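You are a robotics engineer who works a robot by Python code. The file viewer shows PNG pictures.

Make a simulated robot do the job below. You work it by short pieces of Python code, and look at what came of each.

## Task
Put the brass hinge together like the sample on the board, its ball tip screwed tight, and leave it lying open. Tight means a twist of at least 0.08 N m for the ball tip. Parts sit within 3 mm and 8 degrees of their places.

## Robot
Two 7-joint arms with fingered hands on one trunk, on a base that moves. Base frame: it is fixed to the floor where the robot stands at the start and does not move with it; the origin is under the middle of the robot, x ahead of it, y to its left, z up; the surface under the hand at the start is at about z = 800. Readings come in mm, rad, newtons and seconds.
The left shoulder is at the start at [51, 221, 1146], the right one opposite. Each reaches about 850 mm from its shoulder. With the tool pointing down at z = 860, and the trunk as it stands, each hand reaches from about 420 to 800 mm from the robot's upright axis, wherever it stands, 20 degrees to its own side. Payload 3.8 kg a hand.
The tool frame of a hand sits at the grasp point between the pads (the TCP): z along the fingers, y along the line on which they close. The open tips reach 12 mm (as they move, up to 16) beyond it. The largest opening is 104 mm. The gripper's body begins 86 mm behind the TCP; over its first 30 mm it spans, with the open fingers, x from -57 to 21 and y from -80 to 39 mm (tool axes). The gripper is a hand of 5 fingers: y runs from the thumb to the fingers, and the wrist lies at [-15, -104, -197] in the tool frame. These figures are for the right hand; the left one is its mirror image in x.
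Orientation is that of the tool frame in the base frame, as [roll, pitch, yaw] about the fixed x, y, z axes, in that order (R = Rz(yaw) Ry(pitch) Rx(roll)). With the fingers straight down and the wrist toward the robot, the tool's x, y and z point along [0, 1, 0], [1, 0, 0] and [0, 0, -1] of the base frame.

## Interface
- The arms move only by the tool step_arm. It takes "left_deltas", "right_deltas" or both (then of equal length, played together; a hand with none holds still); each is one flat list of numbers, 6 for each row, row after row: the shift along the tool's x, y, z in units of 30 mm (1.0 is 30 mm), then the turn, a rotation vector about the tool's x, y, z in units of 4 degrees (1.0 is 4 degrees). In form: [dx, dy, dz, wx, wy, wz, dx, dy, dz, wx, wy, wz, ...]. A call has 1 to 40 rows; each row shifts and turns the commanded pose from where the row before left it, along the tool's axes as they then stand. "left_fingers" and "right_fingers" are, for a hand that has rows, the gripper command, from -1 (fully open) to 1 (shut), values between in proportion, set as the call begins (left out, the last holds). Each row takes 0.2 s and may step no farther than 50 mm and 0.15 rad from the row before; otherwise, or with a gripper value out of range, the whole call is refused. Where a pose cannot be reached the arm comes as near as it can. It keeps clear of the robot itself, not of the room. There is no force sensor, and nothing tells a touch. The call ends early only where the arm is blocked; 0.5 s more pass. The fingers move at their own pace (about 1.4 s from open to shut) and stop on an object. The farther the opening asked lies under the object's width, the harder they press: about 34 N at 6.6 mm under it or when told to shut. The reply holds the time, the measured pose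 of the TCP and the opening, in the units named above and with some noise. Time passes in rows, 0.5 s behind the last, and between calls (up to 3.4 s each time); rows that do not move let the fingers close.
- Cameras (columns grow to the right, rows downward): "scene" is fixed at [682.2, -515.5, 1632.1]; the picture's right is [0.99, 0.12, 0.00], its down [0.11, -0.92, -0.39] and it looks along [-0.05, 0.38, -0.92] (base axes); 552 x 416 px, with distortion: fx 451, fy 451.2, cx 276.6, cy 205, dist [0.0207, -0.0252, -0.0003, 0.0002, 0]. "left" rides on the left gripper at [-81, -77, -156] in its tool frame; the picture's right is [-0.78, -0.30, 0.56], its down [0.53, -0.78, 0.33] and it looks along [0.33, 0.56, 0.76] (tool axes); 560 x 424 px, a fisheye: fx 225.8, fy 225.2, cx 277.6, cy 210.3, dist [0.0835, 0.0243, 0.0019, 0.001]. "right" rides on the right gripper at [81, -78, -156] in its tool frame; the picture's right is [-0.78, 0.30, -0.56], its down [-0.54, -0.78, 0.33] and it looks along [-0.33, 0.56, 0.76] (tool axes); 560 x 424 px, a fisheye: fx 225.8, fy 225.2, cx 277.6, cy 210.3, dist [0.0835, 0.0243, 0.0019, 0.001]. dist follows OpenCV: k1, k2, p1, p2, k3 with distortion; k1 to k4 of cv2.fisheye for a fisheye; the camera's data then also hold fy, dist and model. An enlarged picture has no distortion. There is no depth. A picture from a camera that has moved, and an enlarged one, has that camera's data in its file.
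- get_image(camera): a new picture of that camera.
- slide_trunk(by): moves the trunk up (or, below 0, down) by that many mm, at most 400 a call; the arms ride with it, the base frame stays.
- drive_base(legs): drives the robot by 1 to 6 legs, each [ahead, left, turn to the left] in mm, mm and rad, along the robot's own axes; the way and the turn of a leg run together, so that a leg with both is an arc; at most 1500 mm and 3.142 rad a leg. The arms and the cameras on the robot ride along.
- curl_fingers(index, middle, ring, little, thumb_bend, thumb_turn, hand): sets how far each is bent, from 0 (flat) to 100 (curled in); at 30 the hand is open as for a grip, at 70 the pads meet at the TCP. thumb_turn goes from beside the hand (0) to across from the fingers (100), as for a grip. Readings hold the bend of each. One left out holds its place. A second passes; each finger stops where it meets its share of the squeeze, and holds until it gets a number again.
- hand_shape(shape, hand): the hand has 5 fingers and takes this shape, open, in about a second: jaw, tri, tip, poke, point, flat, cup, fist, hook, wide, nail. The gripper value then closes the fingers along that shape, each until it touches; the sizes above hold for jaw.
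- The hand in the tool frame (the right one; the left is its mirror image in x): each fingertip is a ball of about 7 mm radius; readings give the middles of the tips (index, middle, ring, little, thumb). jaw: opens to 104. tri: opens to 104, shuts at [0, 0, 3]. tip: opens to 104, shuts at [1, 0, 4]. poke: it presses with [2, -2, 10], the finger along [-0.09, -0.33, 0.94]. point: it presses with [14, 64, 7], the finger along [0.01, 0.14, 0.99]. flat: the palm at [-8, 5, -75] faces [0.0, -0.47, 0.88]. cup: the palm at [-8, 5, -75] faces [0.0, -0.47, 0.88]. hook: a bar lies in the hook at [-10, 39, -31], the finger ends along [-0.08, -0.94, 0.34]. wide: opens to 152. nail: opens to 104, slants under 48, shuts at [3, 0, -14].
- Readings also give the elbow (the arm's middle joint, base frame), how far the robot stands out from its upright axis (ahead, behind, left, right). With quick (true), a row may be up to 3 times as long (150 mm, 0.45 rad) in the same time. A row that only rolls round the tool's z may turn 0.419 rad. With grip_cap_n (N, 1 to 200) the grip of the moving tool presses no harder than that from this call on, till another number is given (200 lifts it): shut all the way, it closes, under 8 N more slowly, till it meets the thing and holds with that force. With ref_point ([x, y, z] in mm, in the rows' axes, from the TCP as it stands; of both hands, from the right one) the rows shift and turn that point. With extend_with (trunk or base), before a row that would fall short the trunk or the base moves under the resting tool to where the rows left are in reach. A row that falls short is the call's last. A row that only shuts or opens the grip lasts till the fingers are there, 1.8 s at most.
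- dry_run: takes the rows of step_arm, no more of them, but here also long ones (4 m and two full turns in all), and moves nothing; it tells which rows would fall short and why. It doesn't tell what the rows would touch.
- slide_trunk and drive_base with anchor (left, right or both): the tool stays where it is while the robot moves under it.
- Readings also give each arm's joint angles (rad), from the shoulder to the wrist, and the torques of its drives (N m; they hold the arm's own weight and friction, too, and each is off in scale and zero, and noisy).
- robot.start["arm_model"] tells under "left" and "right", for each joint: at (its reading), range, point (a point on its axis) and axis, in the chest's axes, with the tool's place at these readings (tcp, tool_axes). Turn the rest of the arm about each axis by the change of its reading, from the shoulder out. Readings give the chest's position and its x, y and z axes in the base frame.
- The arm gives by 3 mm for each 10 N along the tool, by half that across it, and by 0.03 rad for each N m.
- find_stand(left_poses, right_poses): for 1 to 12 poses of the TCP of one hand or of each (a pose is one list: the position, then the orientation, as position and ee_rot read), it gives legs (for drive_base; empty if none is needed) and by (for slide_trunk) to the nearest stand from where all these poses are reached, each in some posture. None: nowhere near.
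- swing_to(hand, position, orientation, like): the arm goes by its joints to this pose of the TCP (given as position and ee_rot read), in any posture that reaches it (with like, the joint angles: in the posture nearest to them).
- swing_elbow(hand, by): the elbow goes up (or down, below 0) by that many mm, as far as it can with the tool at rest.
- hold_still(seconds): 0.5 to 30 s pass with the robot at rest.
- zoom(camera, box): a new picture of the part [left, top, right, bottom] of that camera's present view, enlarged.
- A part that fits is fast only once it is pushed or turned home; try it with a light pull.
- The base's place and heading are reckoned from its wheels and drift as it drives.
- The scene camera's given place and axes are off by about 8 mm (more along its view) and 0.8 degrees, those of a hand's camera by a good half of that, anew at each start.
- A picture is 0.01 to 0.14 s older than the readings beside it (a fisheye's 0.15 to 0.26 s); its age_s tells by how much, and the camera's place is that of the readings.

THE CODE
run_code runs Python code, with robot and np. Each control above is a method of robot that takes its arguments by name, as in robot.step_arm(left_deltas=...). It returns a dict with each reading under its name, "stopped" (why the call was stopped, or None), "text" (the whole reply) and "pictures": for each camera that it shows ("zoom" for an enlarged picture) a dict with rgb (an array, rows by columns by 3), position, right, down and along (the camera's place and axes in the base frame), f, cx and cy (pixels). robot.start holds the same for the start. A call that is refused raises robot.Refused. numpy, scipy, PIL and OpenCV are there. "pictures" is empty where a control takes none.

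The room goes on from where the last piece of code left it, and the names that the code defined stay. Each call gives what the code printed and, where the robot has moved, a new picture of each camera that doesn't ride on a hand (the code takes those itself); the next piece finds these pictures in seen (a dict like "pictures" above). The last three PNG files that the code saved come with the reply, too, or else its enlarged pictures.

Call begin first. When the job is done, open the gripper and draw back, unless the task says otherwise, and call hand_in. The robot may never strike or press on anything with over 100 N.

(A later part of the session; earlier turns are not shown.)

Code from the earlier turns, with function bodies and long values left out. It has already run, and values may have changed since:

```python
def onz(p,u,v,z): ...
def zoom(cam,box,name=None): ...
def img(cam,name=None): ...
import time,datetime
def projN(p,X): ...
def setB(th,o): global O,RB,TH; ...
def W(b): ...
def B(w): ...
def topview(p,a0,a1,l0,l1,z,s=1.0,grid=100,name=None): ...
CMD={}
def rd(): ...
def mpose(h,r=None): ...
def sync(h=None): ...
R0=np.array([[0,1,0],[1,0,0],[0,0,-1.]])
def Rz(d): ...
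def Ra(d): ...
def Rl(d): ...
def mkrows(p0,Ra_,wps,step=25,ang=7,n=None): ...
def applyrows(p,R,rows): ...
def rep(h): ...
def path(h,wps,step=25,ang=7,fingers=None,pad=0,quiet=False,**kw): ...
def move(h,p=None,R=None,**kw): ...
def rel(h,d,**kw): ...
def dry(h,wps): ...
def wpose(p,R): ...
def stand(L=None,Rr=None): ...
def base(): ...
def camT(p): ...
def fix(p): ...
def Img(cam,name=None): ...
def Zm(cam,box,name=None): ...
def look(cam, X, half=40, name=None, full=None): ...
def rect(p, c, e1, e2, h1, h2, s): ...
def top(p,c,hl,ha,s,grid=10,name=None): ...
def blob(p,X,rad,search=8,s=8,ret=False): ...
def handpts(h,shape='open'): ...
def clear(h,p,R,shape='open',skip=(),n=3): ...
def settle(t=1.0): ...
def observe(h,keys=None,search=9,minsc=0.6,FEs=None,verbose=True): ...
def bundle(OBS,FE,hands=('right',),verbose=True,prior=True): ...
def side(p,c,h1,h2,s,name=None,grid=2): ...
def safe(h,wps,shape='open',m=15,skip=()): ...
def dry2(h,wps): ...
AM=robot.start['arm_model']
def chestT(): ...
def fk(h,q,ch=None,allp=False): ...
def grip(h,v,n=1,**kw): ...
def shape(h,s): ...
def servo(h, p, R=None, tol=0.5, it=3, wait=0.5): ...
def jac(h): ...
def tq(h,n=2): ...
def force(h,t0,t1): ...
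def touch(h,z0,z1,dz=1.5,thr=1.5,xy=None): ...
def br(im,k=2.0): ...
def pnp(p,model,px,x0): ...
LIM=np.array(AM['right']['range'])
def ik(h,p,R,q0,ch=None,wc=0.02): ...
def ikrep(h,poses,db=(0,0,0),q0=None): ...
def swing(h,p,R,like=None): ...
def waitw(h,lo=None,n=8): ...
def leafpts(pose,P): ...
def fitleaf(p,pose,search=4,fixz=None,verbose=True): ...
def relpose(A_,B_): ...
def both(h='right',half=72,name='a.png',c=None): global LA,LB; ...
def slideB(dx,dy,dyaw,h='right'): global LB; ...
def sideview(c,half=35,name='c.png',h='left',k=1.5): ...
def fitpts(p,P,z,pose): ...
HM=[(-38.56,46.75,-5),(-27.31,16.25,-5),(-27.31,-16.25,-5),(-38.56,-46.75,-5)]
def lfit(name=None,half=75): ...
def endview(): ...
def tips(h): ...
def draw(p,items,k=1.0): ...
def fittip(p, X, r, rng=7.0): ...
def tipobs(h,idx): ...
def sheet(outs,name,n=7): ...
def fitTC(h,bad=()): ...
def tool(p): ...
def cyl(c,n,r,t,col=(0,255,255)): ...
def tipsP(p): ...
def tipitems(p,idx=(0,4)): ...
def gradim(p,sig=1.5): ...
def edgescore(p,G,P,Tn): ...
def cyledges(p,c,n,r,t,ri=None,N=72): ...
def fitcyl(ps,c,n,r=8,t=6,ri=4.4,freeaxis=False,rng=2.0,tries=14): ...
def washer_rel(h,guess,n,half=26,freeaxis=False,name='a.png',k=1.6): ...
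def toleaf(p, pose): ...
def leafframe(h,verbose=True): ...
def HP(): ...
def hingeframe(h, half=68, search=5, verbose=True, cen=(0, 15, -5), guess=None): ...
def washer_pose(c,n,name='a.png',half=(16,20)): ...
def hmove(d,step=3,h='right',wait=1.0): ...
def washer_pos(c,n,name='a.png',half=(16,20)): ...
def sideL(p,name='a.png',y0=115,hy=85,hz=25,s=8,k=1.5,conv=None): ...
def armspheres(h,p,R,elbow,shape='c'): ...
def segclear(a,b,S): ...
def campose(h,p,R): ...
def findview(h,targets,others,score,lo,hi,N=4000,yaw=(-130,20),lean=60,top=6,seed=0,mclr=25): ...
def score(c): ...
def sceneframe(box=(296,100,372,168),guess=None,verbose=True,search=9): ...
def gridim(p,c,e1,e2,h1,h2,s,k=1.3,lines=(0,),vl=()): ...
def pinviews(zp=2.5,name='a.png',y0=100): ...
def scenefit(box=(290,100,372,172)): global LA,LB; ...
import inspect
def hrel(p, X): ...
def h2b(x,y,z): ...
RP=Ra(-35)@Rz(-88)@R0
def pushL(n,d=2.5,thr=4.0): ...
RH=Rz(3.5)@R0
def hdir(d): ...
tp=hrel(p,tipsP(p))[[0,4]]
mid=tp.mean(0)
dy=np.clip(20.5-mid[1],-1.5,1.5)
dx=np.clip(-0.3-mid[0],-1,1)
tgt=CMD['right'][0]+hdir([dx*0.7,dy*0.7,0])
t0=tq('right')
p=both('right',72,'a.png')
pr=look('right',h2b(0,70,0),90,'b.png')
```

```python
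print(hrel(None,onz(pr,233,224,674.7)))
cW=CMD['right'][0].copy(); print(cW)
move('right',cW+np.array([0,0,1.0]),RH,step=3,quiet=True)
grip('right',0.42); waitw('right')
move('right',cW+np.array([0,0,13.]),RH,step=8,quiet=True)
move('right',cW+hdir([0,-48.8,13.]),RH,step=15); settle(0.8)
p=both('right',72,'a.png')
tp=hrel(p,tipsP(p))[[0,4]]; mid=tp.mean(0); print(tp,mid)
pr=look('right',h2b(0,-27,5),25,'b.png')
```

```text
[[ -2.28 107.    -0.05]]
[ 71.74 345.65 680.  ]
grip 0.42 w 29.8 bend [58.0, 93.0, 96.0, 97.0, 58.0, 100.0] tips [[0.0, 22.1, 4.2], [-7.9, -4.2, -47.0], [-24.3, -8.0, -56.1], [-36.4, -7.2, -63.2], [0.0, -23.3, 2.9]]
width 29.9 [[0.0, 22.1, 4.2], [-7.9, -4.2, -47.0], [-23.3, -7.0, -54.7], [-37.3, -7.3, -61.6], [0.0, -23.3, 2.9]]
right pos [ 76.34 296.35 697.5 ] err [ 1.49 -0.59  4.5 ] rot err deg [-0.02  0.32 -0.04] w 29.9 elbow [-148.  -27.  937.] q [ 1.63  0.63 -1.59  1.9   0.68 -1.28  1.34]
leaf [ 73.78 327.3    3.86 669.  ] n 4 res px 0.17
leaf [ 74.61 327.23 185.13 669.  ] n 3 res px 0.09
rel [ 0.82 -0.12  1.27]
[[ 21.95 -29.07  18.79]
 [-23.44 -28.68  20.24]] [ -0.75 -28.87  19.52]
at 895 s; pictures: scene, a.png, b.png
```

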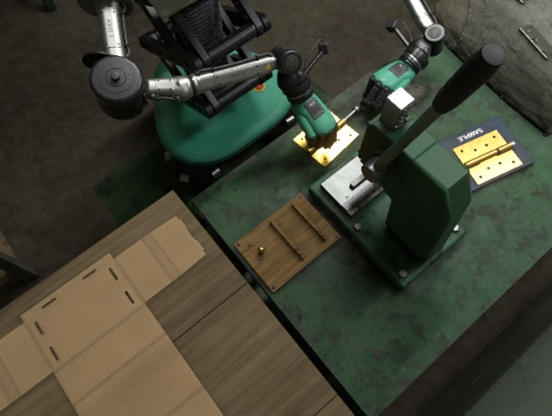

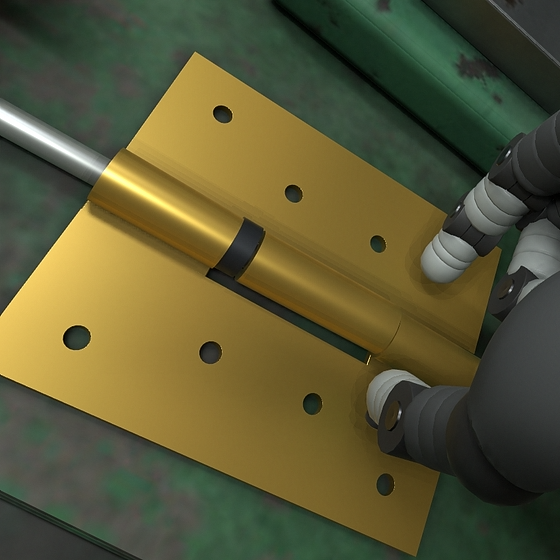

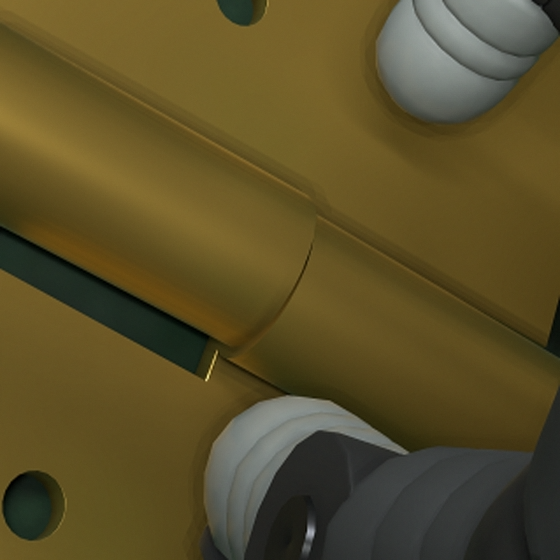

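```python
tgt=CMD['right'][0]+hdir([0.3,1.0,0]); tgt[2]=686
move('right',tgt,RH,step=6,quiet=True)
t0=tq('right'); tgt[2]=680.0
move('right',tgt,RH,step=3); settle(0.5)
print('F',force('right',t0,tq('right')))
grip('right',1.0,grip_cap_n=4); waitw('right')
print('F',force('right',t0,tq('right')))
pr=look('right',h2b(0,-27,5),25,'a.png')
dirP=np.array([np.sin(np.radians(3.9)),-np.cos(np.radians(3.9)),0])
move('left',CMD['left'][0]+np.array([-1.0,0,0]),RP,quiet=True)
pushL(5,d=3,thr=2.8)
pr=look('right',h2b(0,40,0),90,'b.png')
```

```text
right pos [ 77.49 297.04 682.6 ] err [ 2.41 -0.93  2.6 ] rot err deg [-0.02  0.32 -0.04] w 29.9 elbow [-145.  -25.  932.] q [ 1.63  0.62 -1.63  1.88  0.66 -1.25  1.36]
F [-0.12 -0.32  0.07]
grip 1.0 w 9.5 bend [66.0, 96.0, 98.0, 99.0, 65.0, 100.0] tips [[0.9, 10.3, 4.3], [-7.7, -3.9, -51.6], [-24.1, -6.5, -59.0], [-35.3, -8.4, -64.6], [-0.4, -14.0, 2.9]]
width 9.4 [[0.9, 10.3, 4.3], [-8.2, -2.6, -55.0], [-25.2, -5.7, -62.3], [-37.4, -6.8, -67.1], [-0.4, -14.0, 2.9]]
F [ 0.91 -0.65  0.82]
[ 69.1 446.6 678.5] FL [ 0.2 -0.8 -0.5] FR [-0.2 -0.1  0.2]
[ 69.3 443.6 678.5] FL [-0.  -1.  -0.4] FR [-0.4 -0.1  0.5]
[ 69.5 440.6 678.5] FL [-0.1 -0.1 -0.3] FR [-0.3 -0.   0.4]
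[ 69.8 437.6 678.5] FL [-0.2  0.  -0. ] FR [-0.5 -0.1  0.4]
[ 70.  434.6 678.5] FL [-0.2 -0.5 -0.7] FR [ 0.   0.1 -0.2]
at 920 s; pictures: scene, a.png, b.png
```

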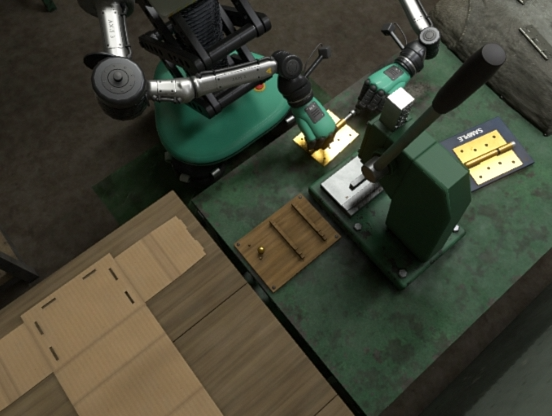

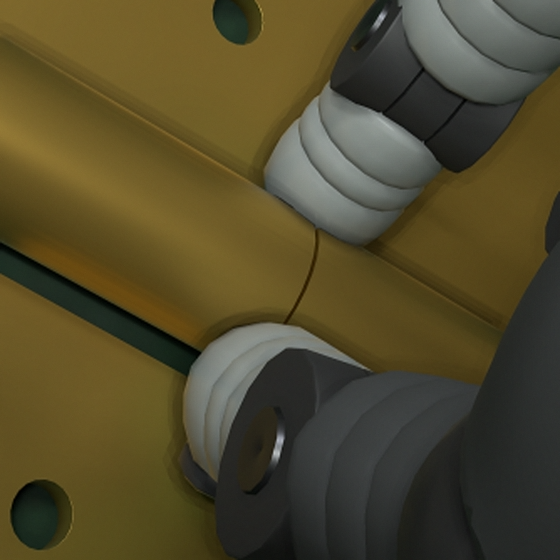

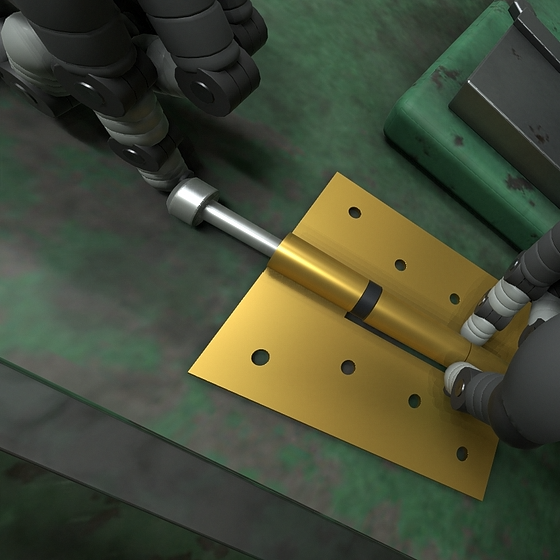

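```python
print(hrel(None,onz(pr,207,210,674.0)))
move('left',CMD['left'][0]+dirP*22,RP,step=3); 
pushL(6,d=1.5,thr=2.2)
pr=look('right',h2b(0,66,0),30,'a.png')
p=both('right',85,'b.png')
```

```text
[[-1.1  90.93  0.  ]]
left pos [ 74.77 413.08 677.9 ] err [ 3.31  0.39 -0.6 ] rot err deg [ 0.18 -0.17 -0.03] w 0.0 elbow [-223.  725.  822.] q [ 0.99  0.66 -0.8   1.33  2.15 -1.12 -1.48]
[ 71.6 411.2 678.5] FL [-0.1  0.3  0. ] FR [0.  0.  0.1]
[ 71.7 409.7 678.5] FL [-0.1  0.9  0.1] FR [ 0. -0.  0.]
[ 71.8 408.2 678.5] FL [-0.1  0.2  0.2] FR [ 0. -0.  0.]
[ 71.9 406.7 678.5] FL [-0.2  0.1  0.1] FR [-0.2  0.   0.3]
[ 72.  405.2 678.5] FL [-0.2  2.2 -0.2] FR [-0.3 -0.8 -0. ]
leaf [ 73.1  326.1    3.88 670.21] n 4 res px 0.17
leaf [ 72.9  326.9  184.47 670.21] n 3 res px 0.11
rel [-0.14  0.81  0.59]
at 937 s; pictures: scene, a.png, b.png
```

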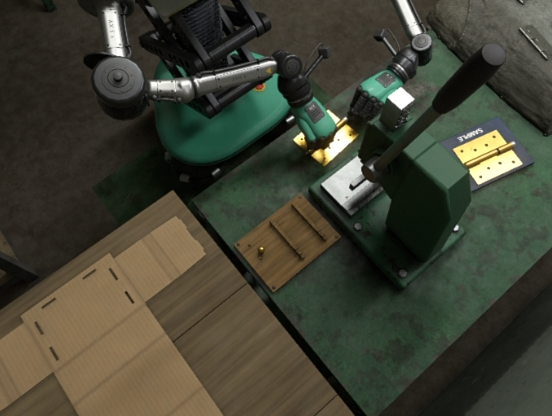

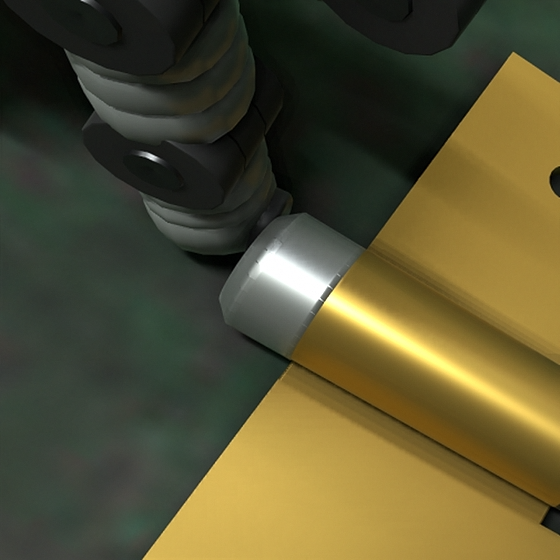

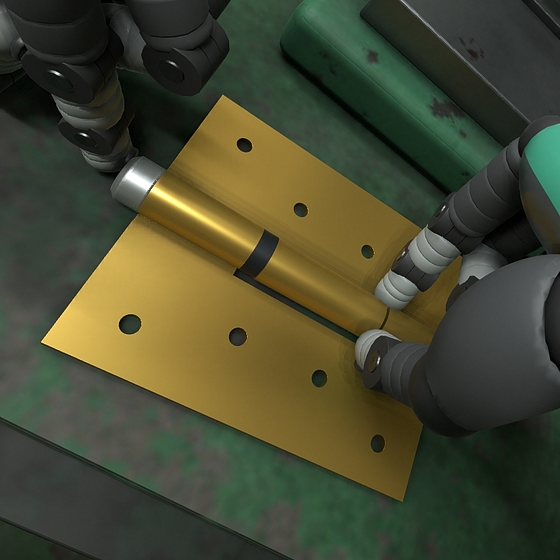

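```python
print(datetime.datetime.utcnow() if hasattr(datetime,'datetime') else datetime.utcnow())
cL=CMD['left'][0].copy()
path('left',[(cL-dirP*10,RP),(cL-dirP*40+np.array([0,0,40.]),RP),(np.array([60,560,780.]),RP)],step=15)
cW=CMD['right'][0].copy()
move('right',cW+np.array([0,0,1.0]),RH,step=3,quiet=True)
grip('right',0.42); waitw('right')
move('right',cW+np.array([0,0,25.]),RH,step=8,quiet=True)
wps=[(np.array([75,230,740.]),RH),(np.array([75,150,740.]),RH)]
safe('right',wps,shape='c'); print(dry2('right',wps))
path('right',wps,step=20); settle(0.8)
p=both('right',80,'a.png')
pr=look('right',h2b(0,-67,0),16,'b.png')
```

```text
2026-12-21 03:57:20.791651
left pos [ 62.28 562.05 781.4 ] err [2.28 2.05 1.4 ] rot err deg [-0.05 -0.23 -0.08] w 0.0 elbow [-257.  792.  878.] q [ 1.01  0.97 -0.63  1.38  2.33 -1.39 -1.44]
grip 0.42 w 30.7 bend [57.0, 94.0, 97.0, 97.0, 58.0, 100.0] tips [[-0.8, 23.3, 4.5], [-8.9, -3.6, -47.8], [-24.4, -5.5, -58.4], [-37.3, -7.4, -61.8], [0.2, -23.7, 3.2]]
width 30.9 [[-0.8, 23.3, 4.5], [-9.1, -3.2, -46.9], [-24.9, -7.1, -54.8], [-36.1, -7.7, -62.1], [0.2, -23.7, 3.2]]
clearance (30, 'i', 'bench', [75.0, 289.0, 709.0])
8 rows: every row is in reach
True
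right pos [ 75.97 148.19 743.7 ] err [ 0.97 -1.81  3.7 ] rot err deg [-0.02  0.32 -0.04] w 30.9 elbow [-236. -124.  973.] q [ 1.71  1.1  -1.55  2.07  0.87 -1.12  1.06]
leaf [ 73.05 328.88   3.85 670.67] n 4 res px 0.13
leaf [ 72.75 329.59 184.37 670.67] n 4 res px 0.27
rel [-0.25  0.73  0.52]
at 947 s; pictures: scene, a.png, b.png
```

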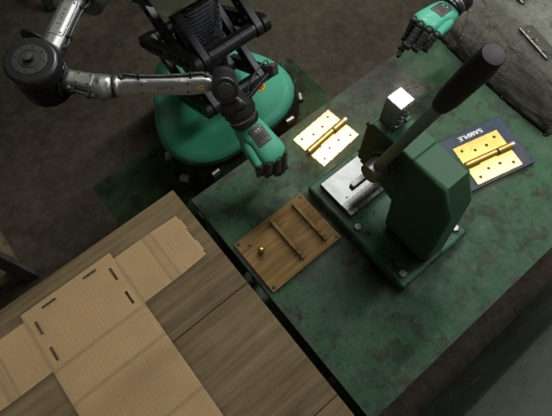

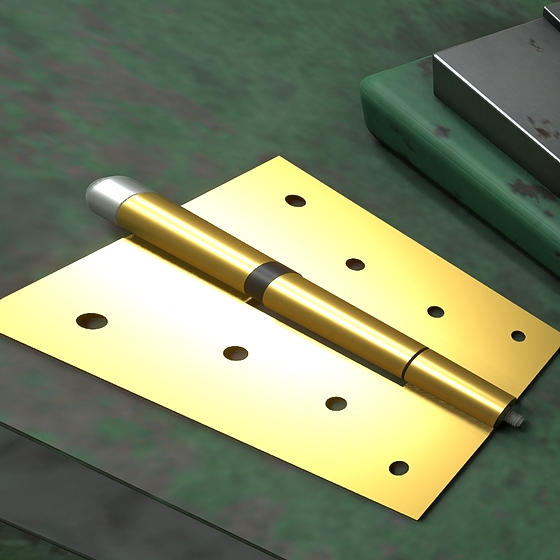

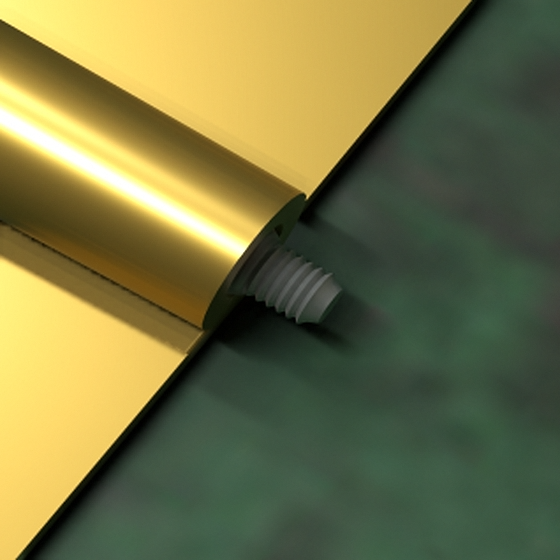

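```python
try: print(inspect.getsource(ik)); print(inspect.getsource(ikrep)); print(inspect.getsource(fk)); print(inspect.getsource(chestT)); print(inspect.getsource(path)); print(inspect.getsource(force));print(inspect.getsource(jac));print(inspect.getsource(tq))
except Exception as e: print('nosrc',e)
r=rd()
print(r['chest position'],r['chest axes'],r['robot x, y, heading'],r['stands out'])
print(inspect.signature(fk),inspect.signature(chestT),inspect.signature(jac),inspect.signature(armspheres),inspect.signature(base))
print(AM['right'])
```

```text
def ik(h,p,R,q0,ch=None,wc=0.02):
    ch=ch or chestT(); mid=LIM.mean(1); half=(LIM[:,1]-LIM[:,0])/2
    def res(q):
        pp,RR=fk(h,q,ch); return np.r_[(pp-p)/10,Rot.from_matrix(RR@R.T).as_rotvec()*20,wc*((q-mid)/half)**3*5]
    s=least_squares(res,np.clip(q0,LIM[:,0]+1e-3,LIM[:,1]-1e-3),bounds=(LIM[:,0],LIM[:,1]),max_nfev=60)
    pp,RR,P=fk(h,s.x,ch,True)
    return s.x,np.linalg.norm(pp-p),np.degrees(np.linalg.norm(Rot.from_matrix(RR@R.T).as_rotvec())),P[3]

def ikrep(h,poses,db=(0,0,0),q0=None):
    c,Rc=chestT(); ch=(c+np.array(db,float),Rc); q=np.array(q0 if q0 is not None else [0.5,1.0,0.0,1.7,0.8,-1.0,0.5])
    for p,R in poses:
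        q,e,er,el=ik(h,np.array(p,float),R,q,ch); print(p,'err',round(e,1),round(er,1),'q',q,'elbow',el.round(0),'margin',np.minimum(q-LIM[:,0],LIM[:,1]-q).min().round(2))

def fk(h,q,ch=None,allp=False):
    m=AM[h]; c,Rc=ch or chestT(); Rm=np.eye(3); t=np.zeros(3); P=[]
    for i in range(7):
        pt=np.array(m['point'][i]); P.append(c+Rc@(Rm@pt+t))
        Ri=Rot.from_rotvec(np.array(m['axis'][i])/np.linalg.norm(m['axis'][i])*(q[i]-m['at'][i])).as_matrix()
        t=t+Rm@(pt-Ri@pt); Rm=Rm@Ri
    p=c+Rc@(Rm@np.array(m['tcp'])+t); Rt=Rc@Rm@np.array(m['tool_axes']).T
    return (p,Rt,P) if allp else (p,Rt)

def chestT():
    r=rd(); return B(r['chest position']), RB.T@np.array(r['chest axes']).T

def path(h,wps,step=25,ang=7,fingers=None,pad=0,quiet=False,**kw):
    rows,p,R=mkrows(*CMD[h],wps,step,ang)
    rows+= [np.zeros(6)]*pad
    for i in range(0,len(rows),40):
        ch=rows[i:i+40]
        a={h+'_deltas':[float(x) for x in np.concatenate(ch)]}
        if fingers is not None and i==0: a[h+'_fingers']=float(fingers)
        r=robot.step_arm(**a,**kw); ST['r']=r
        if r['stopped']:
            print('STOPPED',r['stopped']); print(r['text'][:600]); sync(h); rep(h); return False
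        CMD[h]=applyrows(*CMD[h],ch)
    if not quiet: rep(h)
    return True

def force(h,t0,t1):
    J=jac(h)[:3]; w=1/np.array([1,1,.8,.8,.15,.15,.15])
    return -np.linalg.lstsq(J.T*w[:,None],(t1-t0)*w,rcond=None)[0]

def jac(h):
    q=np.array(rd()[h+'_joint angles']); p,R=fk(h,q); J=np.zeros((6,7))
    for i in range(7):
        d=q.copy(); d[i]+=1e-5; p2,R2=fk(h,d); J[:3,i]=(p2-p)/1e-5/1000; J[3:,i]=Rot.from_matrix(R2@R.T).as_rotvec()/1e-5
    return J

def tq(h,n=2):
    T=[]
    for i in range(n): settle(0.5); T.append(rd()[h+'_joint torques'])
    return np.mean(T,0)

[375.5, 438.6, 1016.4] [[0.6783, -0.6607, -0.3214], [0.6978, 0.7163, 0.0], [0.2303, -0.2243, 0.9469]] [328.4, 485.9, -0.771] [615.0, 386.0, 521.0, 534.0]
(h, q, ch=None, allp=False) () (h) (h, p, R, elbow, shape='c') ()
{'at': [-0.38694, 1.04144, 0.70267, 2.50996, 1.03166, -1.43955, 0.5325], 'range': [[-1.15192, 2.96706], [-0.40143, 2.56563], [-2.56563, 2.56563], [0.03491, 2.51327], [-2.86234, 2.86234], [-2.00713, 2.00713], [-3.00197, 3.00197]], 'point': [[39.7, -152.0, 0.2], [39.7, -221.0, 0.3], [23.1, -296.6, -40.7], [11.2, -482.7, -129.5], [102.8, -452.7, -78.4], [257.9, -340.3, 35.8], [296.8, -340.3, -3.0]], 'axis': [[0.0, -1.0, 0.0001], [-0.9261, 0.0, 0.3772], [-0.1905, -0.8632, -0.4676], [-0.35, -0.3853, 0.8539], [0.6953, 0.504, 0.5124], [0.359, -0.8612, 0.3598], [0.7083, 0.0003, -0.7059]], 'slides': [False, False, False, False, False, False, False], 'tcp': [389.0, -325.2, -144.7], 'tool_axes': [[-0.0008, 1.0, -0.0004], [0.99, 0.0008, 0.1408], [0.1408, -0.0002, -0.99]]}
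at 947 s; pictures: none, as the robot has not moved
```

```python
Rtop=np.array([[0,0,1.],[-1,0,0],[0,-1,0]])
def RS_(psi,phi): return Rz(psi)@Ra(phi)@Rtop
ch0=chestT(); print(ch0[0])
def rollscan(p,psi,db=(0,0,0),q0=None,verbose=False,start=60):
    ch=(ch0[0]+np.array(db,float),ch0[1])
    q00=np.array(q0 if q0 is not None else [0.5,1.0,0.0,1.7,0.8,-1.0,0.5])
    qs,e,er,el=ik('right',p,RS_(psi,start),q00,ch)
    if e>1 or er>0.5: return None
    out={start:(qs,el)}
    for sg in (1,-1):
        q=qs.copy(); phi=start
        while abs(phi-start)<220:
            phi+=15*sg
            q2,e,er,el=ik('right',p,RS_(psi,phi),q,ch)
            if e>0.7 or er>0.3 or np.abs(q2-q).max()>0.7 or np.minimum(q2-LIM[:,0],LIM[:,1]-q2).min()<0.12: break
            q=q2; out[phi]=(q,el)
    if verbose:
        for k in sorted(out): print(k,out[k][0],out[k][1].round(0))
    return min(out),max(out)
for dba in (0,-80):
  for l_ in (300,400,500,600):
    print(dba,l_,[(psi,rollscan(np.array([-30,l_,673.5]),psi,(dba,0,0))) for psi in (0,20,40)])
```

```text
[-428.4   344.94 1016.4 ]
0 300 [(0, (-60, 75)), (20, (-60, 285)), (40, (15, 285))]
0 400 [(0, (-75, 225)), (20, (-60, 285)), (40, (30, 285))]
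0 500 [(0, (-15, 180)), (20, (-75, 285)), (40, (-75, 60))]
0 600 [(0, (45, 135)), (20, (0, 75)), (40, (-60, 195))]
-80 300 [(0, (-60, 285)), (20, (-75, 285)), (40, (0, 285))]
-80 400 [(0, (-75, 75)), (20, (-75, 285)), (40, (60, 285))]
-80 500 [(0, (-15, 165)), (20, (-75, 210)), (40, (60, 285))]
-80 600 [(0, (45, 120)), (20, (0, 75)), (40, (-45, 60))]
at 947 s; pictures: none, as the robot has not moved
```

```python
move('right',np.array([50,130,790.]),RH,step=20)
shape('left','tri'); grip('left',0.42); waitw('left')
RL0=Rz(3.9)@R0
wps=[(np.array([55,500,790.]),Rz(-50)@R0),(np.array([68,380,760.]),RL0),(np.array([72,326,705.]),RL0)]
print(dry2('left',wps)); safe('left',wps,shape='c')
wps2=wps+[(np.array([72,326,684.]),RL0),(np.array([45,400,684.]),Rz(-20)@R0),(np.array([40,422,684.]),Rz(-70)@R0)]
print(dry2('left',wps2))
```

```text
right pos [ 50.82 130.78 793.1 ] err [0.82 0.78 3.1 ] rot err deg [-0.01  0.21 -0.04] w 30.5 elbow [-265. -144.  988.] q [ 1.77  1.22 -1.47  2.18  0.99 -1.19  0.99]
tri None w 94.9 [32.0, 35.0, 95.0, 96.0, 35.0, 98.0] [[-7.8, 54.7, 2.5], [8.8, 52.1, 3.9], [26.0, -7.1, -55.3], [35.5, -7.8, -60.8], [-0.3, -56.1, 1.6]]
grip 0.42 w 26.4 bend [60.0, 60.0, 95.0, 97.0, 61.0, 100.0] tips [[-7.5, 19.8, 3.8], [9.3, 20.3, 3.9], [24.5, -6.3, -56.0], [36.8, -7.9, -62.2], [0.4, -17.2, 2.1]]
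width 28.2 [[-8.0, 21.8, 4.6], [9.3, 22.2, 3.5], [25.2, -7.4, -55.0], [36.8, -7.9, -62.2], [0.4, -23.3, 3.4]]
22 rows: every row is in reach
True
clearance (26, 'i', 'bench', [72.0, 326.0, 705.0])
36 rows: every row is in reach
True
at 952 s; pictures: scene
```

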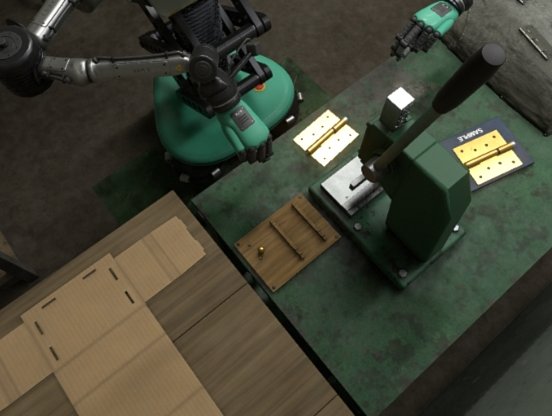

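```python
w_=[(np.array([40,70,800.]),RH)]
safe('right',w_,shape='c'); 
if dry2('right',w_): path('right',w_,step=20)
path('left',wps,step=22); settle(0.8)
p=both('left',80,'a.png')
tp=hrel(p,tipsP(p))[[0,1,4]]; print(tp)
pl=Img('left','b.png')
```

```text
clearance (80, 'f2', 'wood', [40.0, 70.0, 800.0])
3 rows: every row is in reach
right pos [ 43.9   68.89 805.1 ] err [ 3.9  -1.11  5.1 ] rot err deg [ 0.09  0.33 -0.04] w 30.5 elbow [-314. -160.  995.] q [ 1.76  1.4  -1.43  2.19  1.1  -1.12  0.82]
left pos [ 74.58 326.3  704.8 ] err [ 2.58  0.3  -0.2 ] rot err deg [-0.05 -0.04  0.02] w 28.2 elbow [-144.  645.  855.] q [ 1.33  0.36 -1.27  1.78  0.44 -1.58  1.3 ]
leaf [ 75.15 326.95   3.91 667.55] n 3 res px 0.11
leaf [ 74.75 327.59 184.43 667.55] n 4 res px 0.33
rel [-0.35  0.66  0.52]
[[ 22.54  -7.92  26.03]
 [ 22.94   9.39  27.07]
 [-22.56   0.5   27.11]]
at 958 s; pictures: scene, a.png, b.png
```

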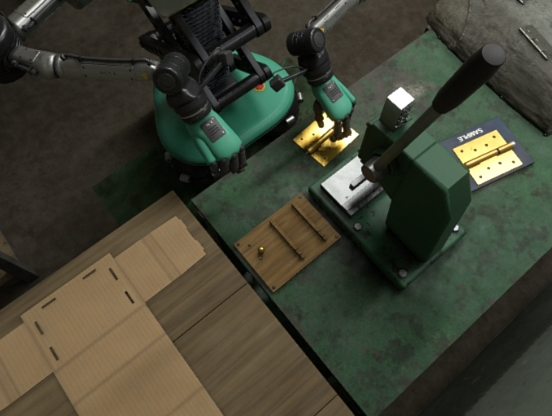

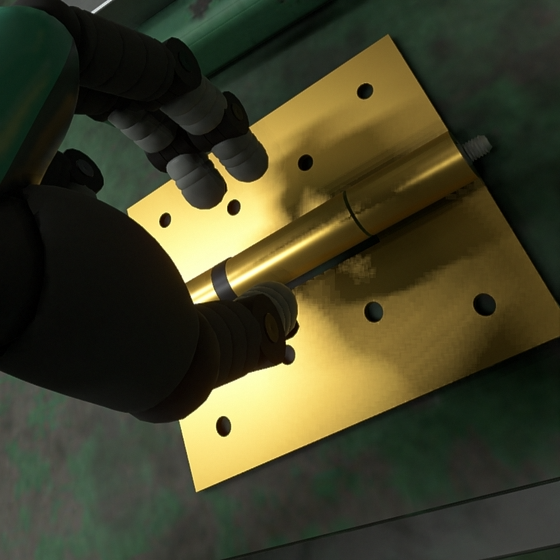

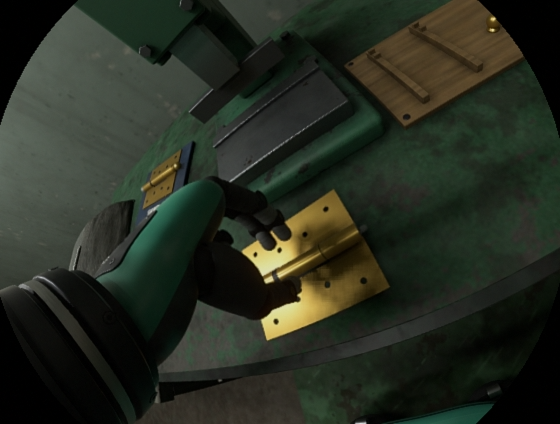

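```python
c=CMD['left'][0].copy()
move('left',np.array([c[0]-0.5,c[1],690.]),RL0,step=8,quiet=True)
t0=tq('left')
move('left',np.array([c[0]-0.5,c[1],684.5]),RL0,step=3); settle(0.5)
print('F',force('left',t0,tq('left')))
grip('left',1.0,grip_cap_n=7); waitw('left')
print('F',force('left',t0,tq('left')))
p=both('left',80,'a.png')
print(hrel(p,tipsP(p))[[0,1,4]])
```

```text
left pos [ 73.32 326.89 682.3 ] err [ 1.82  0.89 -2.2 ] rot err deg [-0.05 -0.04  0.02] w 28.3 elbow [-152.  641.  849.] q [ 1.3   0.37 -1.29  1.76  0.4  -1.55  1.31]
F [ 0.06 -0.16  0.32]
grip 1.0 w 9.9 bend [66.0, 67.0, 97.0, 99.0, 66.0, 100.0] tips [[-8.7, 11.7, 3.8], [7.5, 11.5, 4.6], [25.3, -7.5, -59.1], [36.3, -8.1, -64.4], [-0.1, -13.1, 3.6]]
width 9.0 [[-8.7, 11.7, 3.8], [8.9, 12.3, 4.0], [25.2, -5.9, -64.9], [36.7, -6.5, -70.0], [-0.1, -13.1, 3.6]]
F [ 0.45 -0.67  1.58]
leaf [ 73.98 326.19   3.96 668.36] n 4 res px 0.12
leaf [ 73.56 326.92 184.38 668.36] n 2 res px 0.01
rel [-0.37  0.77  0.43]
[[ 11.13  -8.05   6.45]
 [ 11.76   9.55   6.21]
 [-13.65   0.58   6.55]]
at 966 s; pictures: scene, a.png
```

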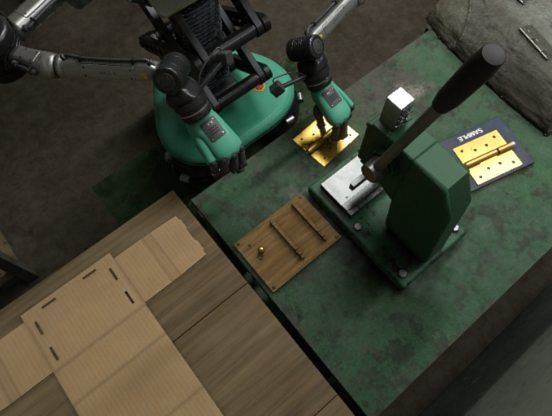

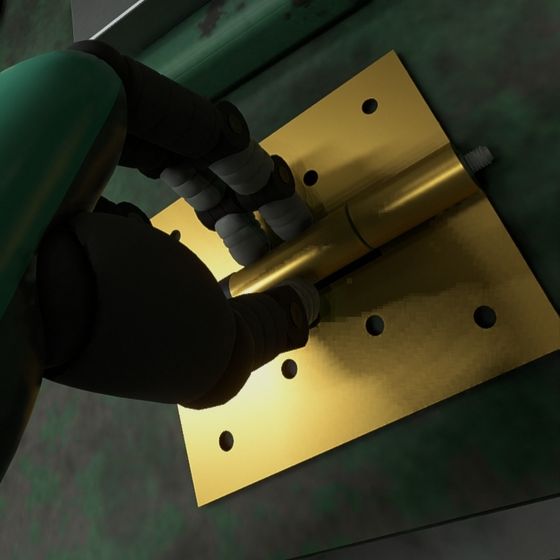

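```python
cz=CMD['left'][0][2]
w_=[(np.array([62,380,cz]),RL0),(np.array([62,425,cz]),Rz(-30)@R0)]
path('left',w_,step=5,ang=2.5); settle(0.6)
LA=np.array([64.5,425,-30,668.4]); LB=np.array([64.2,425.7,150.4,668.4])
p=both('left',85,'a.png')
print(hrel(p,tipsP(p))[[0,1,4]])
```

```text
left pos [ 64.71 426.99 685.5 ] err [2.71 1.99 1.  ] rot err deg [-0.14 -0.36  0.29] w 9.2 elbow [-208.  764.  890.] q [ 1.3   0.85 -1.26  1.96  0.79 -1.03  0.64]
leaf [ 63.96 425.33 -20.27 668.4 ] n 2 res px 0.2
too few holes 1
rel [ 0.1   0.43 -9.33]
[[ 10.82  -8.42   7.23]
 [ 11.75  10.07   7.26]
 [-13.73   4.36   7.66]]
at 972 s; pictures: scene, a.png
```

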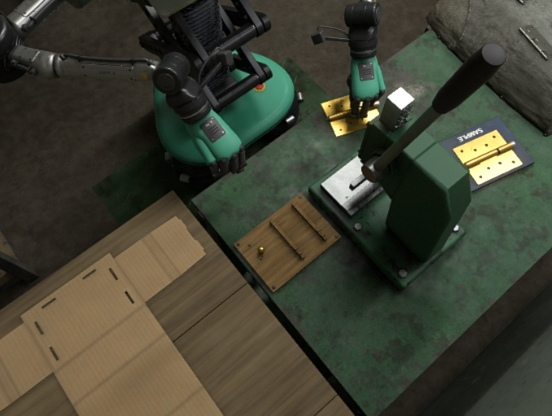

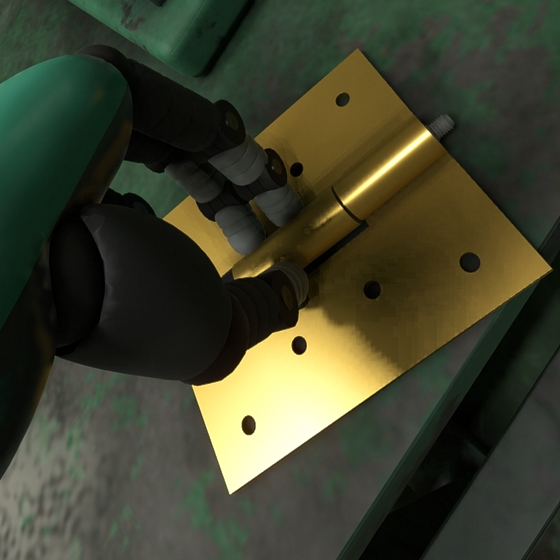

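```python
path('left',[(np.array([58,425,cz]),Rz(-78)@R0)],step=5,ang=2.5); settle(0.6)
LA=np.array([60,425,-68,668.4]); LB=np.array([60,425.7,112.4,668.4])
p=both('left',85,'a.png')
print(hrel(p,tipsP(p))[[0,1,4]])
pl=Img('left','b.png')
```

```text
left pos [ 61.44 426.49 685.3 ] err [3.44 1.49 0.8 ] rot err deg [-0.21 -0.28  0.33] w 7.6 elbow [-190.  754.  901.] q [ 1.38  0.81 -1.25  1.68  1.58 -0.99 -0.64]
too few holes 0
too few holes 0
rel [-0.65  0.26  0.4 ]
[[  7.62 -10.06   8.09]
 [  5.7    9.54   9.84]
 [-14.09   2.39   8.95]]
at 977 s; pictures: scene, a.png, b.png
```

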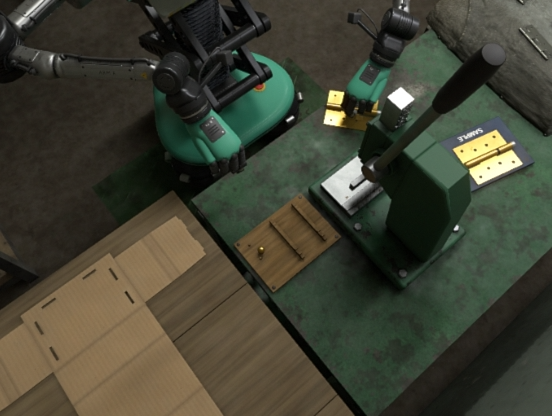

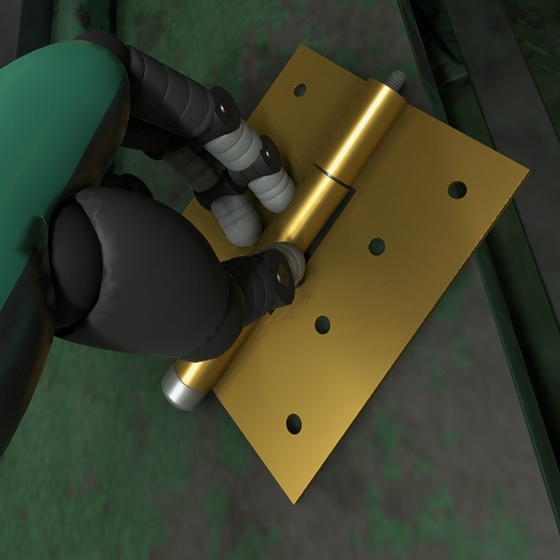

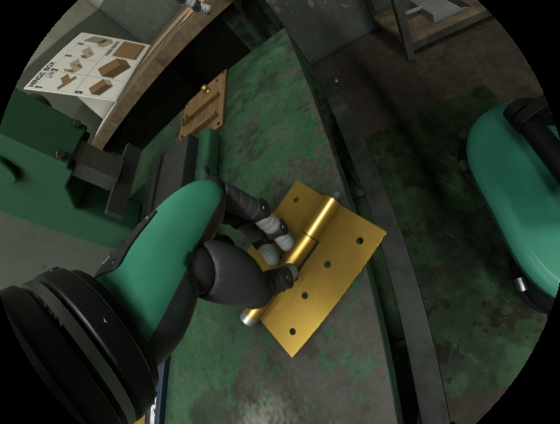

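```python
print(HM)
X=[onz(p,u,v,668.4) for u,v in [(457,189),(377,246),(322,324),(293,424)]]; print(np.array(X))
def initA(p,uv0,uv3,z=668.4):
    global LA,LB
    a0=onz(p,*uv0,z)[:2]; a3=onz(p,*uv3,z)[:2]   # uv0: outer hole at the ball end, uv3: outer hole at the head end
    d=a3-a0; yaw=np.degrees(np.arctan2(d[1],d[0]))-90
    m=(a0+a3)/2; hx=np.array(HM)[:,0].min()
    c=m-hx*np.array([np.cos(np.radians(yaw)),np.sin(np.radians(yaw))])
    LA=np.array([c[0],c[1],yaw,z]); LB=np.array([c[0],c[1],yaw+180,z]); return LA
print(initA(p,(457,189),(293,424)))
p=both('left',85,'a.png')
print(hrel(p,tipsP(p))[[0,1,4]])
```

```text
[(-38.56, 46.75, -5), (-27.31, 16.25, -5), (-27.31, -16.25, -5), (-38.56, -46.75, -5)]
[[ -2.91 427.44 668.4 ]
 [ 27.56 438.16 668.4 ]
 [ 52.97 458.48 668.4 ]
 [ 69.8  486.59 668.4 ]]
[ 57.78 427.1  -50.87 668.4 ]
leaf [ 57.83 427.1  -50.89 668.04] n 4 res px 0.24
too few holes 1
rel [-0.03 -0.03  0.02]
[[  7.32 -11.49   8.45]
 [ 11.25   7.8   10.2 ]
 [ -9.77   6.79   9.31]]
at 977 s; pictures: a.png
```

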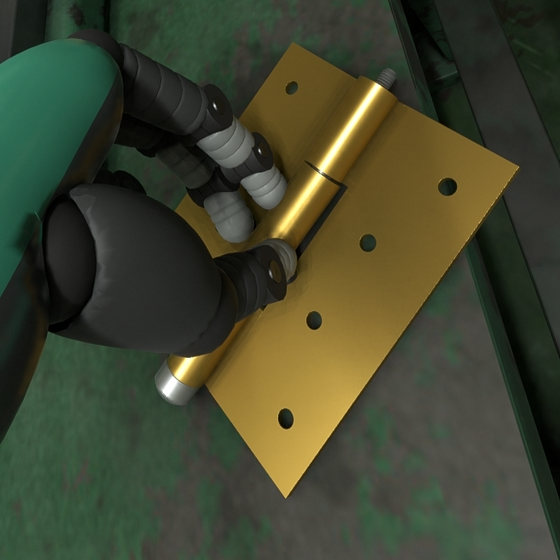

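```python
c=CMD['left'][0].copy(); Rc=CMD['left'][1].copy()
move('left',c+[0,0,1.5],Rc,quiet=True)
grip('left',0.42); waitw('left')
move('left',c+[0,0,18],Rc,step=8,quiet=True)
tg=h2b(-0.5,-43,0); tg=np.array([tg[0]-2.3,tg[1]-0.8,c[2]+16])
move('left',tg,Rz(-51)@R0,step=15); settle(0.8)
p=both('left',85,'a.png')
tp=hrel(p,tipsP(p))[[0,1,4]]; print(tp)
```

```text
grip 0.42 w 30.5 bend [58.0, 59.0, 95.0, 97.0, 59.0, 100.0] tips [[-9.4, 21.4, 4.6], [9.1, 22.1, 4.5], [24.5, -6.9, -56.1], [35.5, -7.7, -61.4], [-0.5, -22.0, 3.1]]
width 30.5 [[-9.4, 21.4, 4.6], [9.1, 22.1, 4.5], [24.5, -6.9, -56.1], [37.2, -9.1, -62.2], [-0.5, -22.0, 3.1]]
left pos [ 24.76 402.01 699.6 ] err [ 2.92  2.45 -0.9 ] rot err deg [ 0.26 -0.08  0.14] w 30.5 elbow [-201.  771.  905.] q [ 1.37  0.88 -1.31  2.02  1.05 -0.95  0.26]
leaf [ 58.12 428.67 -51.37 668.04] n 2 res px 0.1
too few holes 0
rel [ 1.01 -1.24  0.5 ]
[[ 20.25 -51.75  21.71]
 [ 20.79 -33.24  21.84]
 [-23.23 -43.22  23.25]]
at 983 s; pictures: scene, a.png
```

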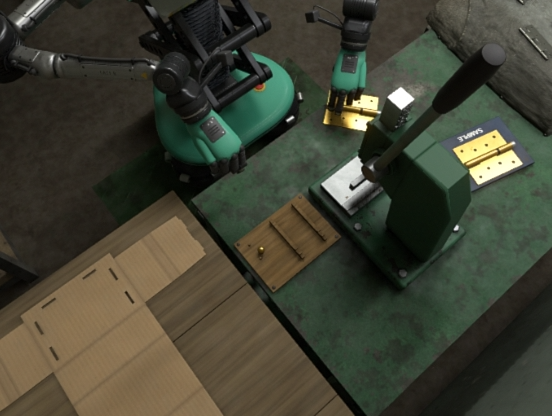

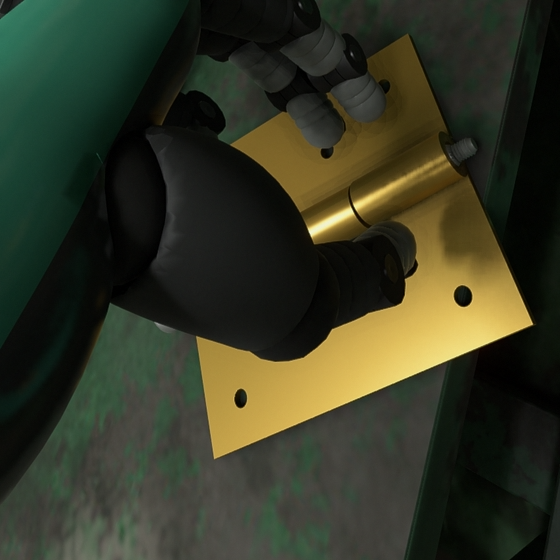

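```python
c=CMD['left'][0].copy(); Rc=CMD['left'][1].copy()
move('left',np.array([c[0],c[1],689.]),Rc,step=8,quiet=True)
t0=tq('left')
move('left',np.array([c[0],c[1],684.5]),Rc,step=3); settle(0.5)
print('F',force('left',t0,tq('left')))
grip('left',1.0,grip_cap_n=7); waitw('left')
print('F',force('left',t0,tq('left')))
move('left',CMD['left'][0]+np.array([-23.5,20,0]),Rz(-74)@R0,step=3,ang=2.5); settle(0.6)
LA=np.array([41.5,437,-70,668.2]); LB=np.array([41.5,437,110,668.2])
p=both('left',85,'a.png')
print(hrel(p,tipsP(p))[[0,1,4]])
```

```text
left pos [ 23.55 401.68 683.7 ] err [ 1.71  2.12 -0.8 ] rot err deg [ 0.22 -0.04  0.03] w 30.5 elbow [-207.  769.  899.] q [ 1.34  0.88 -1.32  2.    1.02 -0.92  0.26]
F [-0.55  0.31  2.95]
grip 1.0 w 10.8 bend [65.0, 65.0, 96.0, 97.0, 66.0, 100.0] tips [[-8.1, 13.4, 3.6], [7.8, 12.8, 4.2], [25.4, -6.8, -56.7], [36.9, -8.2, -62.9], [-0.2, -12.8, 3.3]]
width 11.5 [[-9.0, 11.9, 3.3], [9.5, 13.0, 3.2], [25.0, -6.0, -64.3], [36.2, -7.0, -69.0], [-0.2, -12.8, 3.3]]
F [-0.08 -1.32  0.29]
left pos [  1.36 420.85 684.6 ] err [3.02 1.29 0.1 ] rot err deg [ 0.34 -0.02  0.17] w 10.1 elbow [-215.  782.  910.] q [ 1.35  0.94 -1.31  1.96  1.44 -0.91 -0.38]
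leaf [ 42.67 435.57 -70.4  668.85] n 4 res px 0.12
too few holes 1
rel [-1.74 -0.62  0.4 ]
[[ 10.87 -54.14   7.06]
 [ 11.86 -35.57   6.17]
 [-13.27 -43.91   7.13]]
at 993 s; pictures: scene, a.png
```

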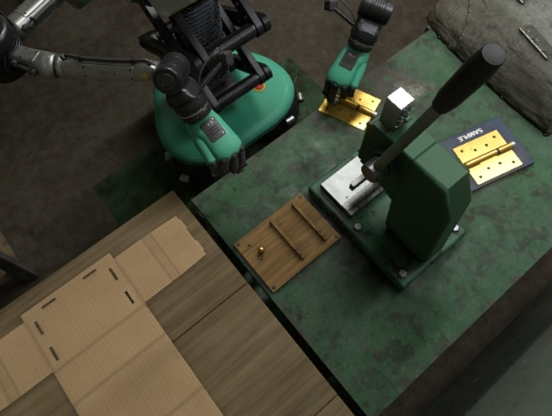

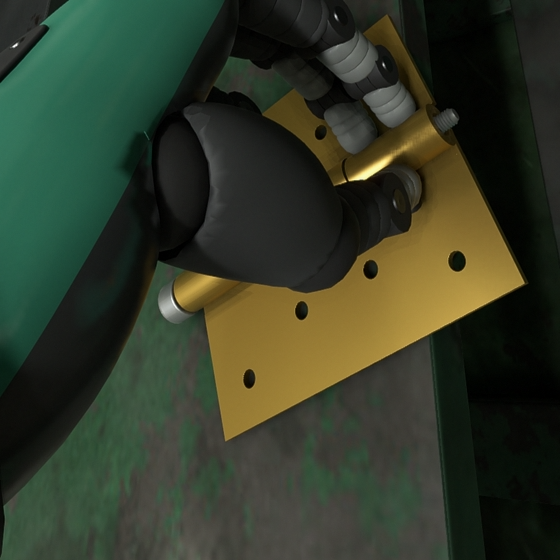

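```python
print([onz(p,u,v,665.7) for u,v in [(431,350),(440,500),(400,20)]])
move('left',CMD['left'][0]+hdir([0,-5,0]),Rz(-72)@R0,step=2,ang=2.5)
c=CMD['left'][0].copy(); Rc=CMD['left'][1].copy()
move('left',c+[0,0,1.5],Rc,quiet=True)
grip('left',0.42); waitw('left')
move('left',c+[0,0,22],Rc,step=8,quiet=True)
tg=h2b(0,69,0); tg=np.array([tg[0]-2.3-4.7,tg[1]-1.3-1.7,c[2]+30])
move('left',tg,Rz(-70)@R0,step=15)
shape('left','tip'); grip('left',0.42); waitw('left')
LA[:2]+=hdir([0,-5,0])[:2]; LB[:2]=LA[:2]
p=both('left',85,'a.png')
print(hrel(p,tipsP(p))[[0,4]])
pl=Img('left','b.png')
```

```text
[array([ -0.32, 480.37, 665.7 ]), array([  1.7 , 517.02, 665.7 ]), array([ -1.51, 367.21, 665.7 ])]
left pos [ -2.6  420.93 683.1 ] err [ 3.77  3.04 -1.4 ] rot err deg [ 0.06 -0.28  0.29] w 10.2 elbow [-220.  788.  911.] q [ 1.35  0.95 -1.31  1.99  1.38 -0.89 -0.31]
grip 0.42 w 29.9 bend [59.0, 59.0, 96.0, 97.0, 59.0, 100.0] tips [[-9.0, 21.9, 3.8], [8.1, 22.0, 3.2], [25.5, -6.3, -56.7], [35.4, -8.0, -64.5], [0.2, -22.8, 3.1]]
width 30.3 [[-9.0, 21.9, 3.8], [8.1, 22.0, 3.2], [24.4, -6.5, -54.7], [35.9, -8.6, -62.2], [0.2, -22.8, 3.1]]
left pos [101.92 457.11 712.7 ] err [ 1.25  1.4  -1.8 ] rot err deg [ 0.05 -0.23  0.24] w 30.3 elbow [-186.  758.  920.] q [ 1.47  0.82 -1.26  1.59  1.62 -1.   -0.59]
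tip None w 93.5 [32.0, 91.0, 95.0, 96.0, 35.0, 98.0] [[-0.8, 54.7, 3.7], [9.6, -2.9, -43.6], [24.4, -6.5, -54.7], [35.9, -8.6, -62.2], [-1.5, -58.8, 2.5]]
grip 0.42 w 28.3 bend [58.0, 93.0, 95.0, 96.0, 59.0, 100.0] tips [[-0.4, 23.0, 4.3], [9.2, -3.7, -47.2], [24.4, -6.5, -54.7], [36.3, -8.7, -61.7], [0.3, -23.3, 2.5]]
width 28.1 [[-0.4, 23.0, 4.3], [9.2, -3.7, -47.2], [24.4, -6.5, -54.7], [36.3, -8.7, -61.7], [0.3, -23.3, 2.5]]
leaf [ 37.79 435.48 -71.43 666.88] n 4 res px 0.2
leaf [ 38.42 435.9  109.61 666.88] n 4 res px 0.32
rel [-0.2   0.73  1.04]
[[ 21.7   69.27  36.  ]
 [-24.6   68.71  37.78]]
at 1004 s; pictures: scene, a.png, b.png
```

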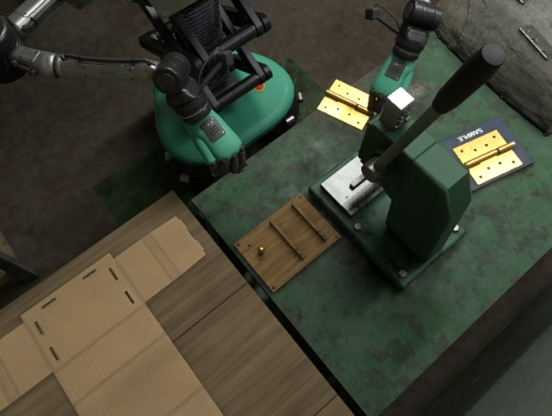

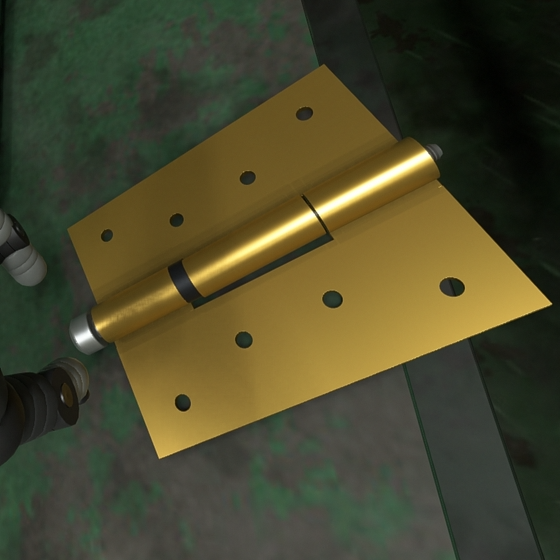

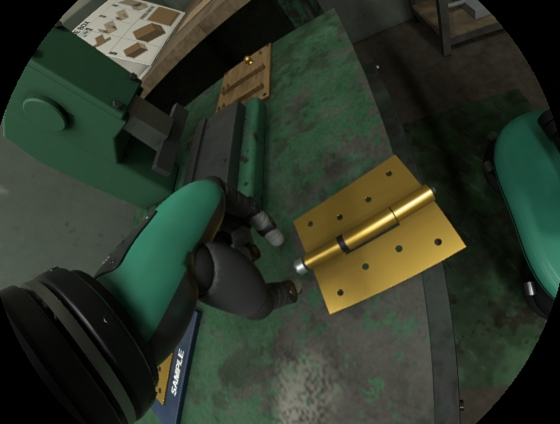

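```python
RBALL=Rz(-88)@R0
wps=[(np.array([90,70,790.]),Rz(-40)@R0),(np.array([130,60,770.]),RBALL),(np.array([195,45,725.]),RBALL)]
print(dry2('right',wps)); safe('right',wps,shape='c',m=5)
wps2=wps+[(np.array([199,20,715.]),RBALL),(np.array([199,20,688.]),RBALL)]
print(dry2('right',wps2))
try: safe('right',wps2,shape='c',m=-50,skip=('tray','bench'))
except Exception as e: print(e)
ikrep('right',wps2,q0=np.array(rd()['right_joint angles']))
```

```text
20 rows: every row is in reach
True
clearance (37, 'f1', 'wood', [195.0, 45.0, 725.0])
24 rows: every row is in reach
True
clearance (13, 'f1', 'wood', [199.0, 20.0, 715.0])
[ 90.  70. 790.] err 0.0 0.0 q [ 1.86  1.05 -1.57  1.98  0.89 -1.58  1.63] elbow [-221. -118.  996.] margin 0.43
[130.  60. 770.] err 0.0 0.0 q [ 2.08  0.64 -1.93  1.44  1.27 -1.77  2.29] elbow [-143.  -33. 1037.] margin 0.23
[195.  45. 725.] err 0.0 0.0 q [ 1.85  0.47 -1.75  1.    1.08 -1.69  2.08] elbow [-118.   14.  984.] margin 0.32
[199.  20. 715.] err 0.0 0.0 q [ 1.8   0.49 -1.69  0.96  1.01 -1.66  2.02] elbow [-122.    8.  973.] margin 0.34
[199.  20. 688.] err 0.0 0.0 q [ 1.73  0.47 -1.64  0.91  0.95 -1.64  2.02] elbow [-122.   13.  954.] margin 0.37
at 1004 s; pictures: scene
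```

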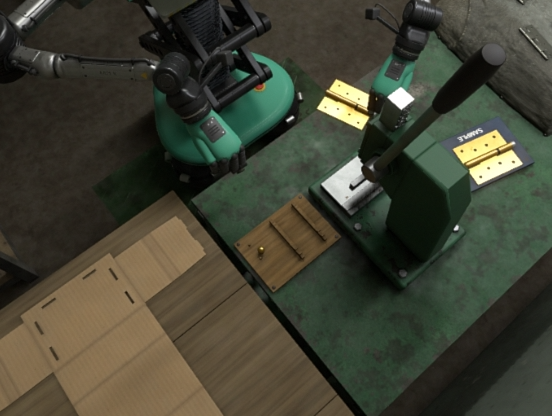

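```python
path('right',wps,step=20,ang=6); settle(0.8)
pb1=look('right',np.array([203,17,684.]),25,'a.png')
pf=Img('right','b.png')
```

```text
right pos [197.48  45.01 728.4 ] err [2.48 0.01 3.4 ] rot err deg [-0.21  0.05 -0.04] w 30.4 elbow [-120.   17.  963.] q [ 1.76  0.47 -1.56  0.98  0.92 -1.76  2.02]
at 1009 s; pictures: scene, a.png, b.png
```

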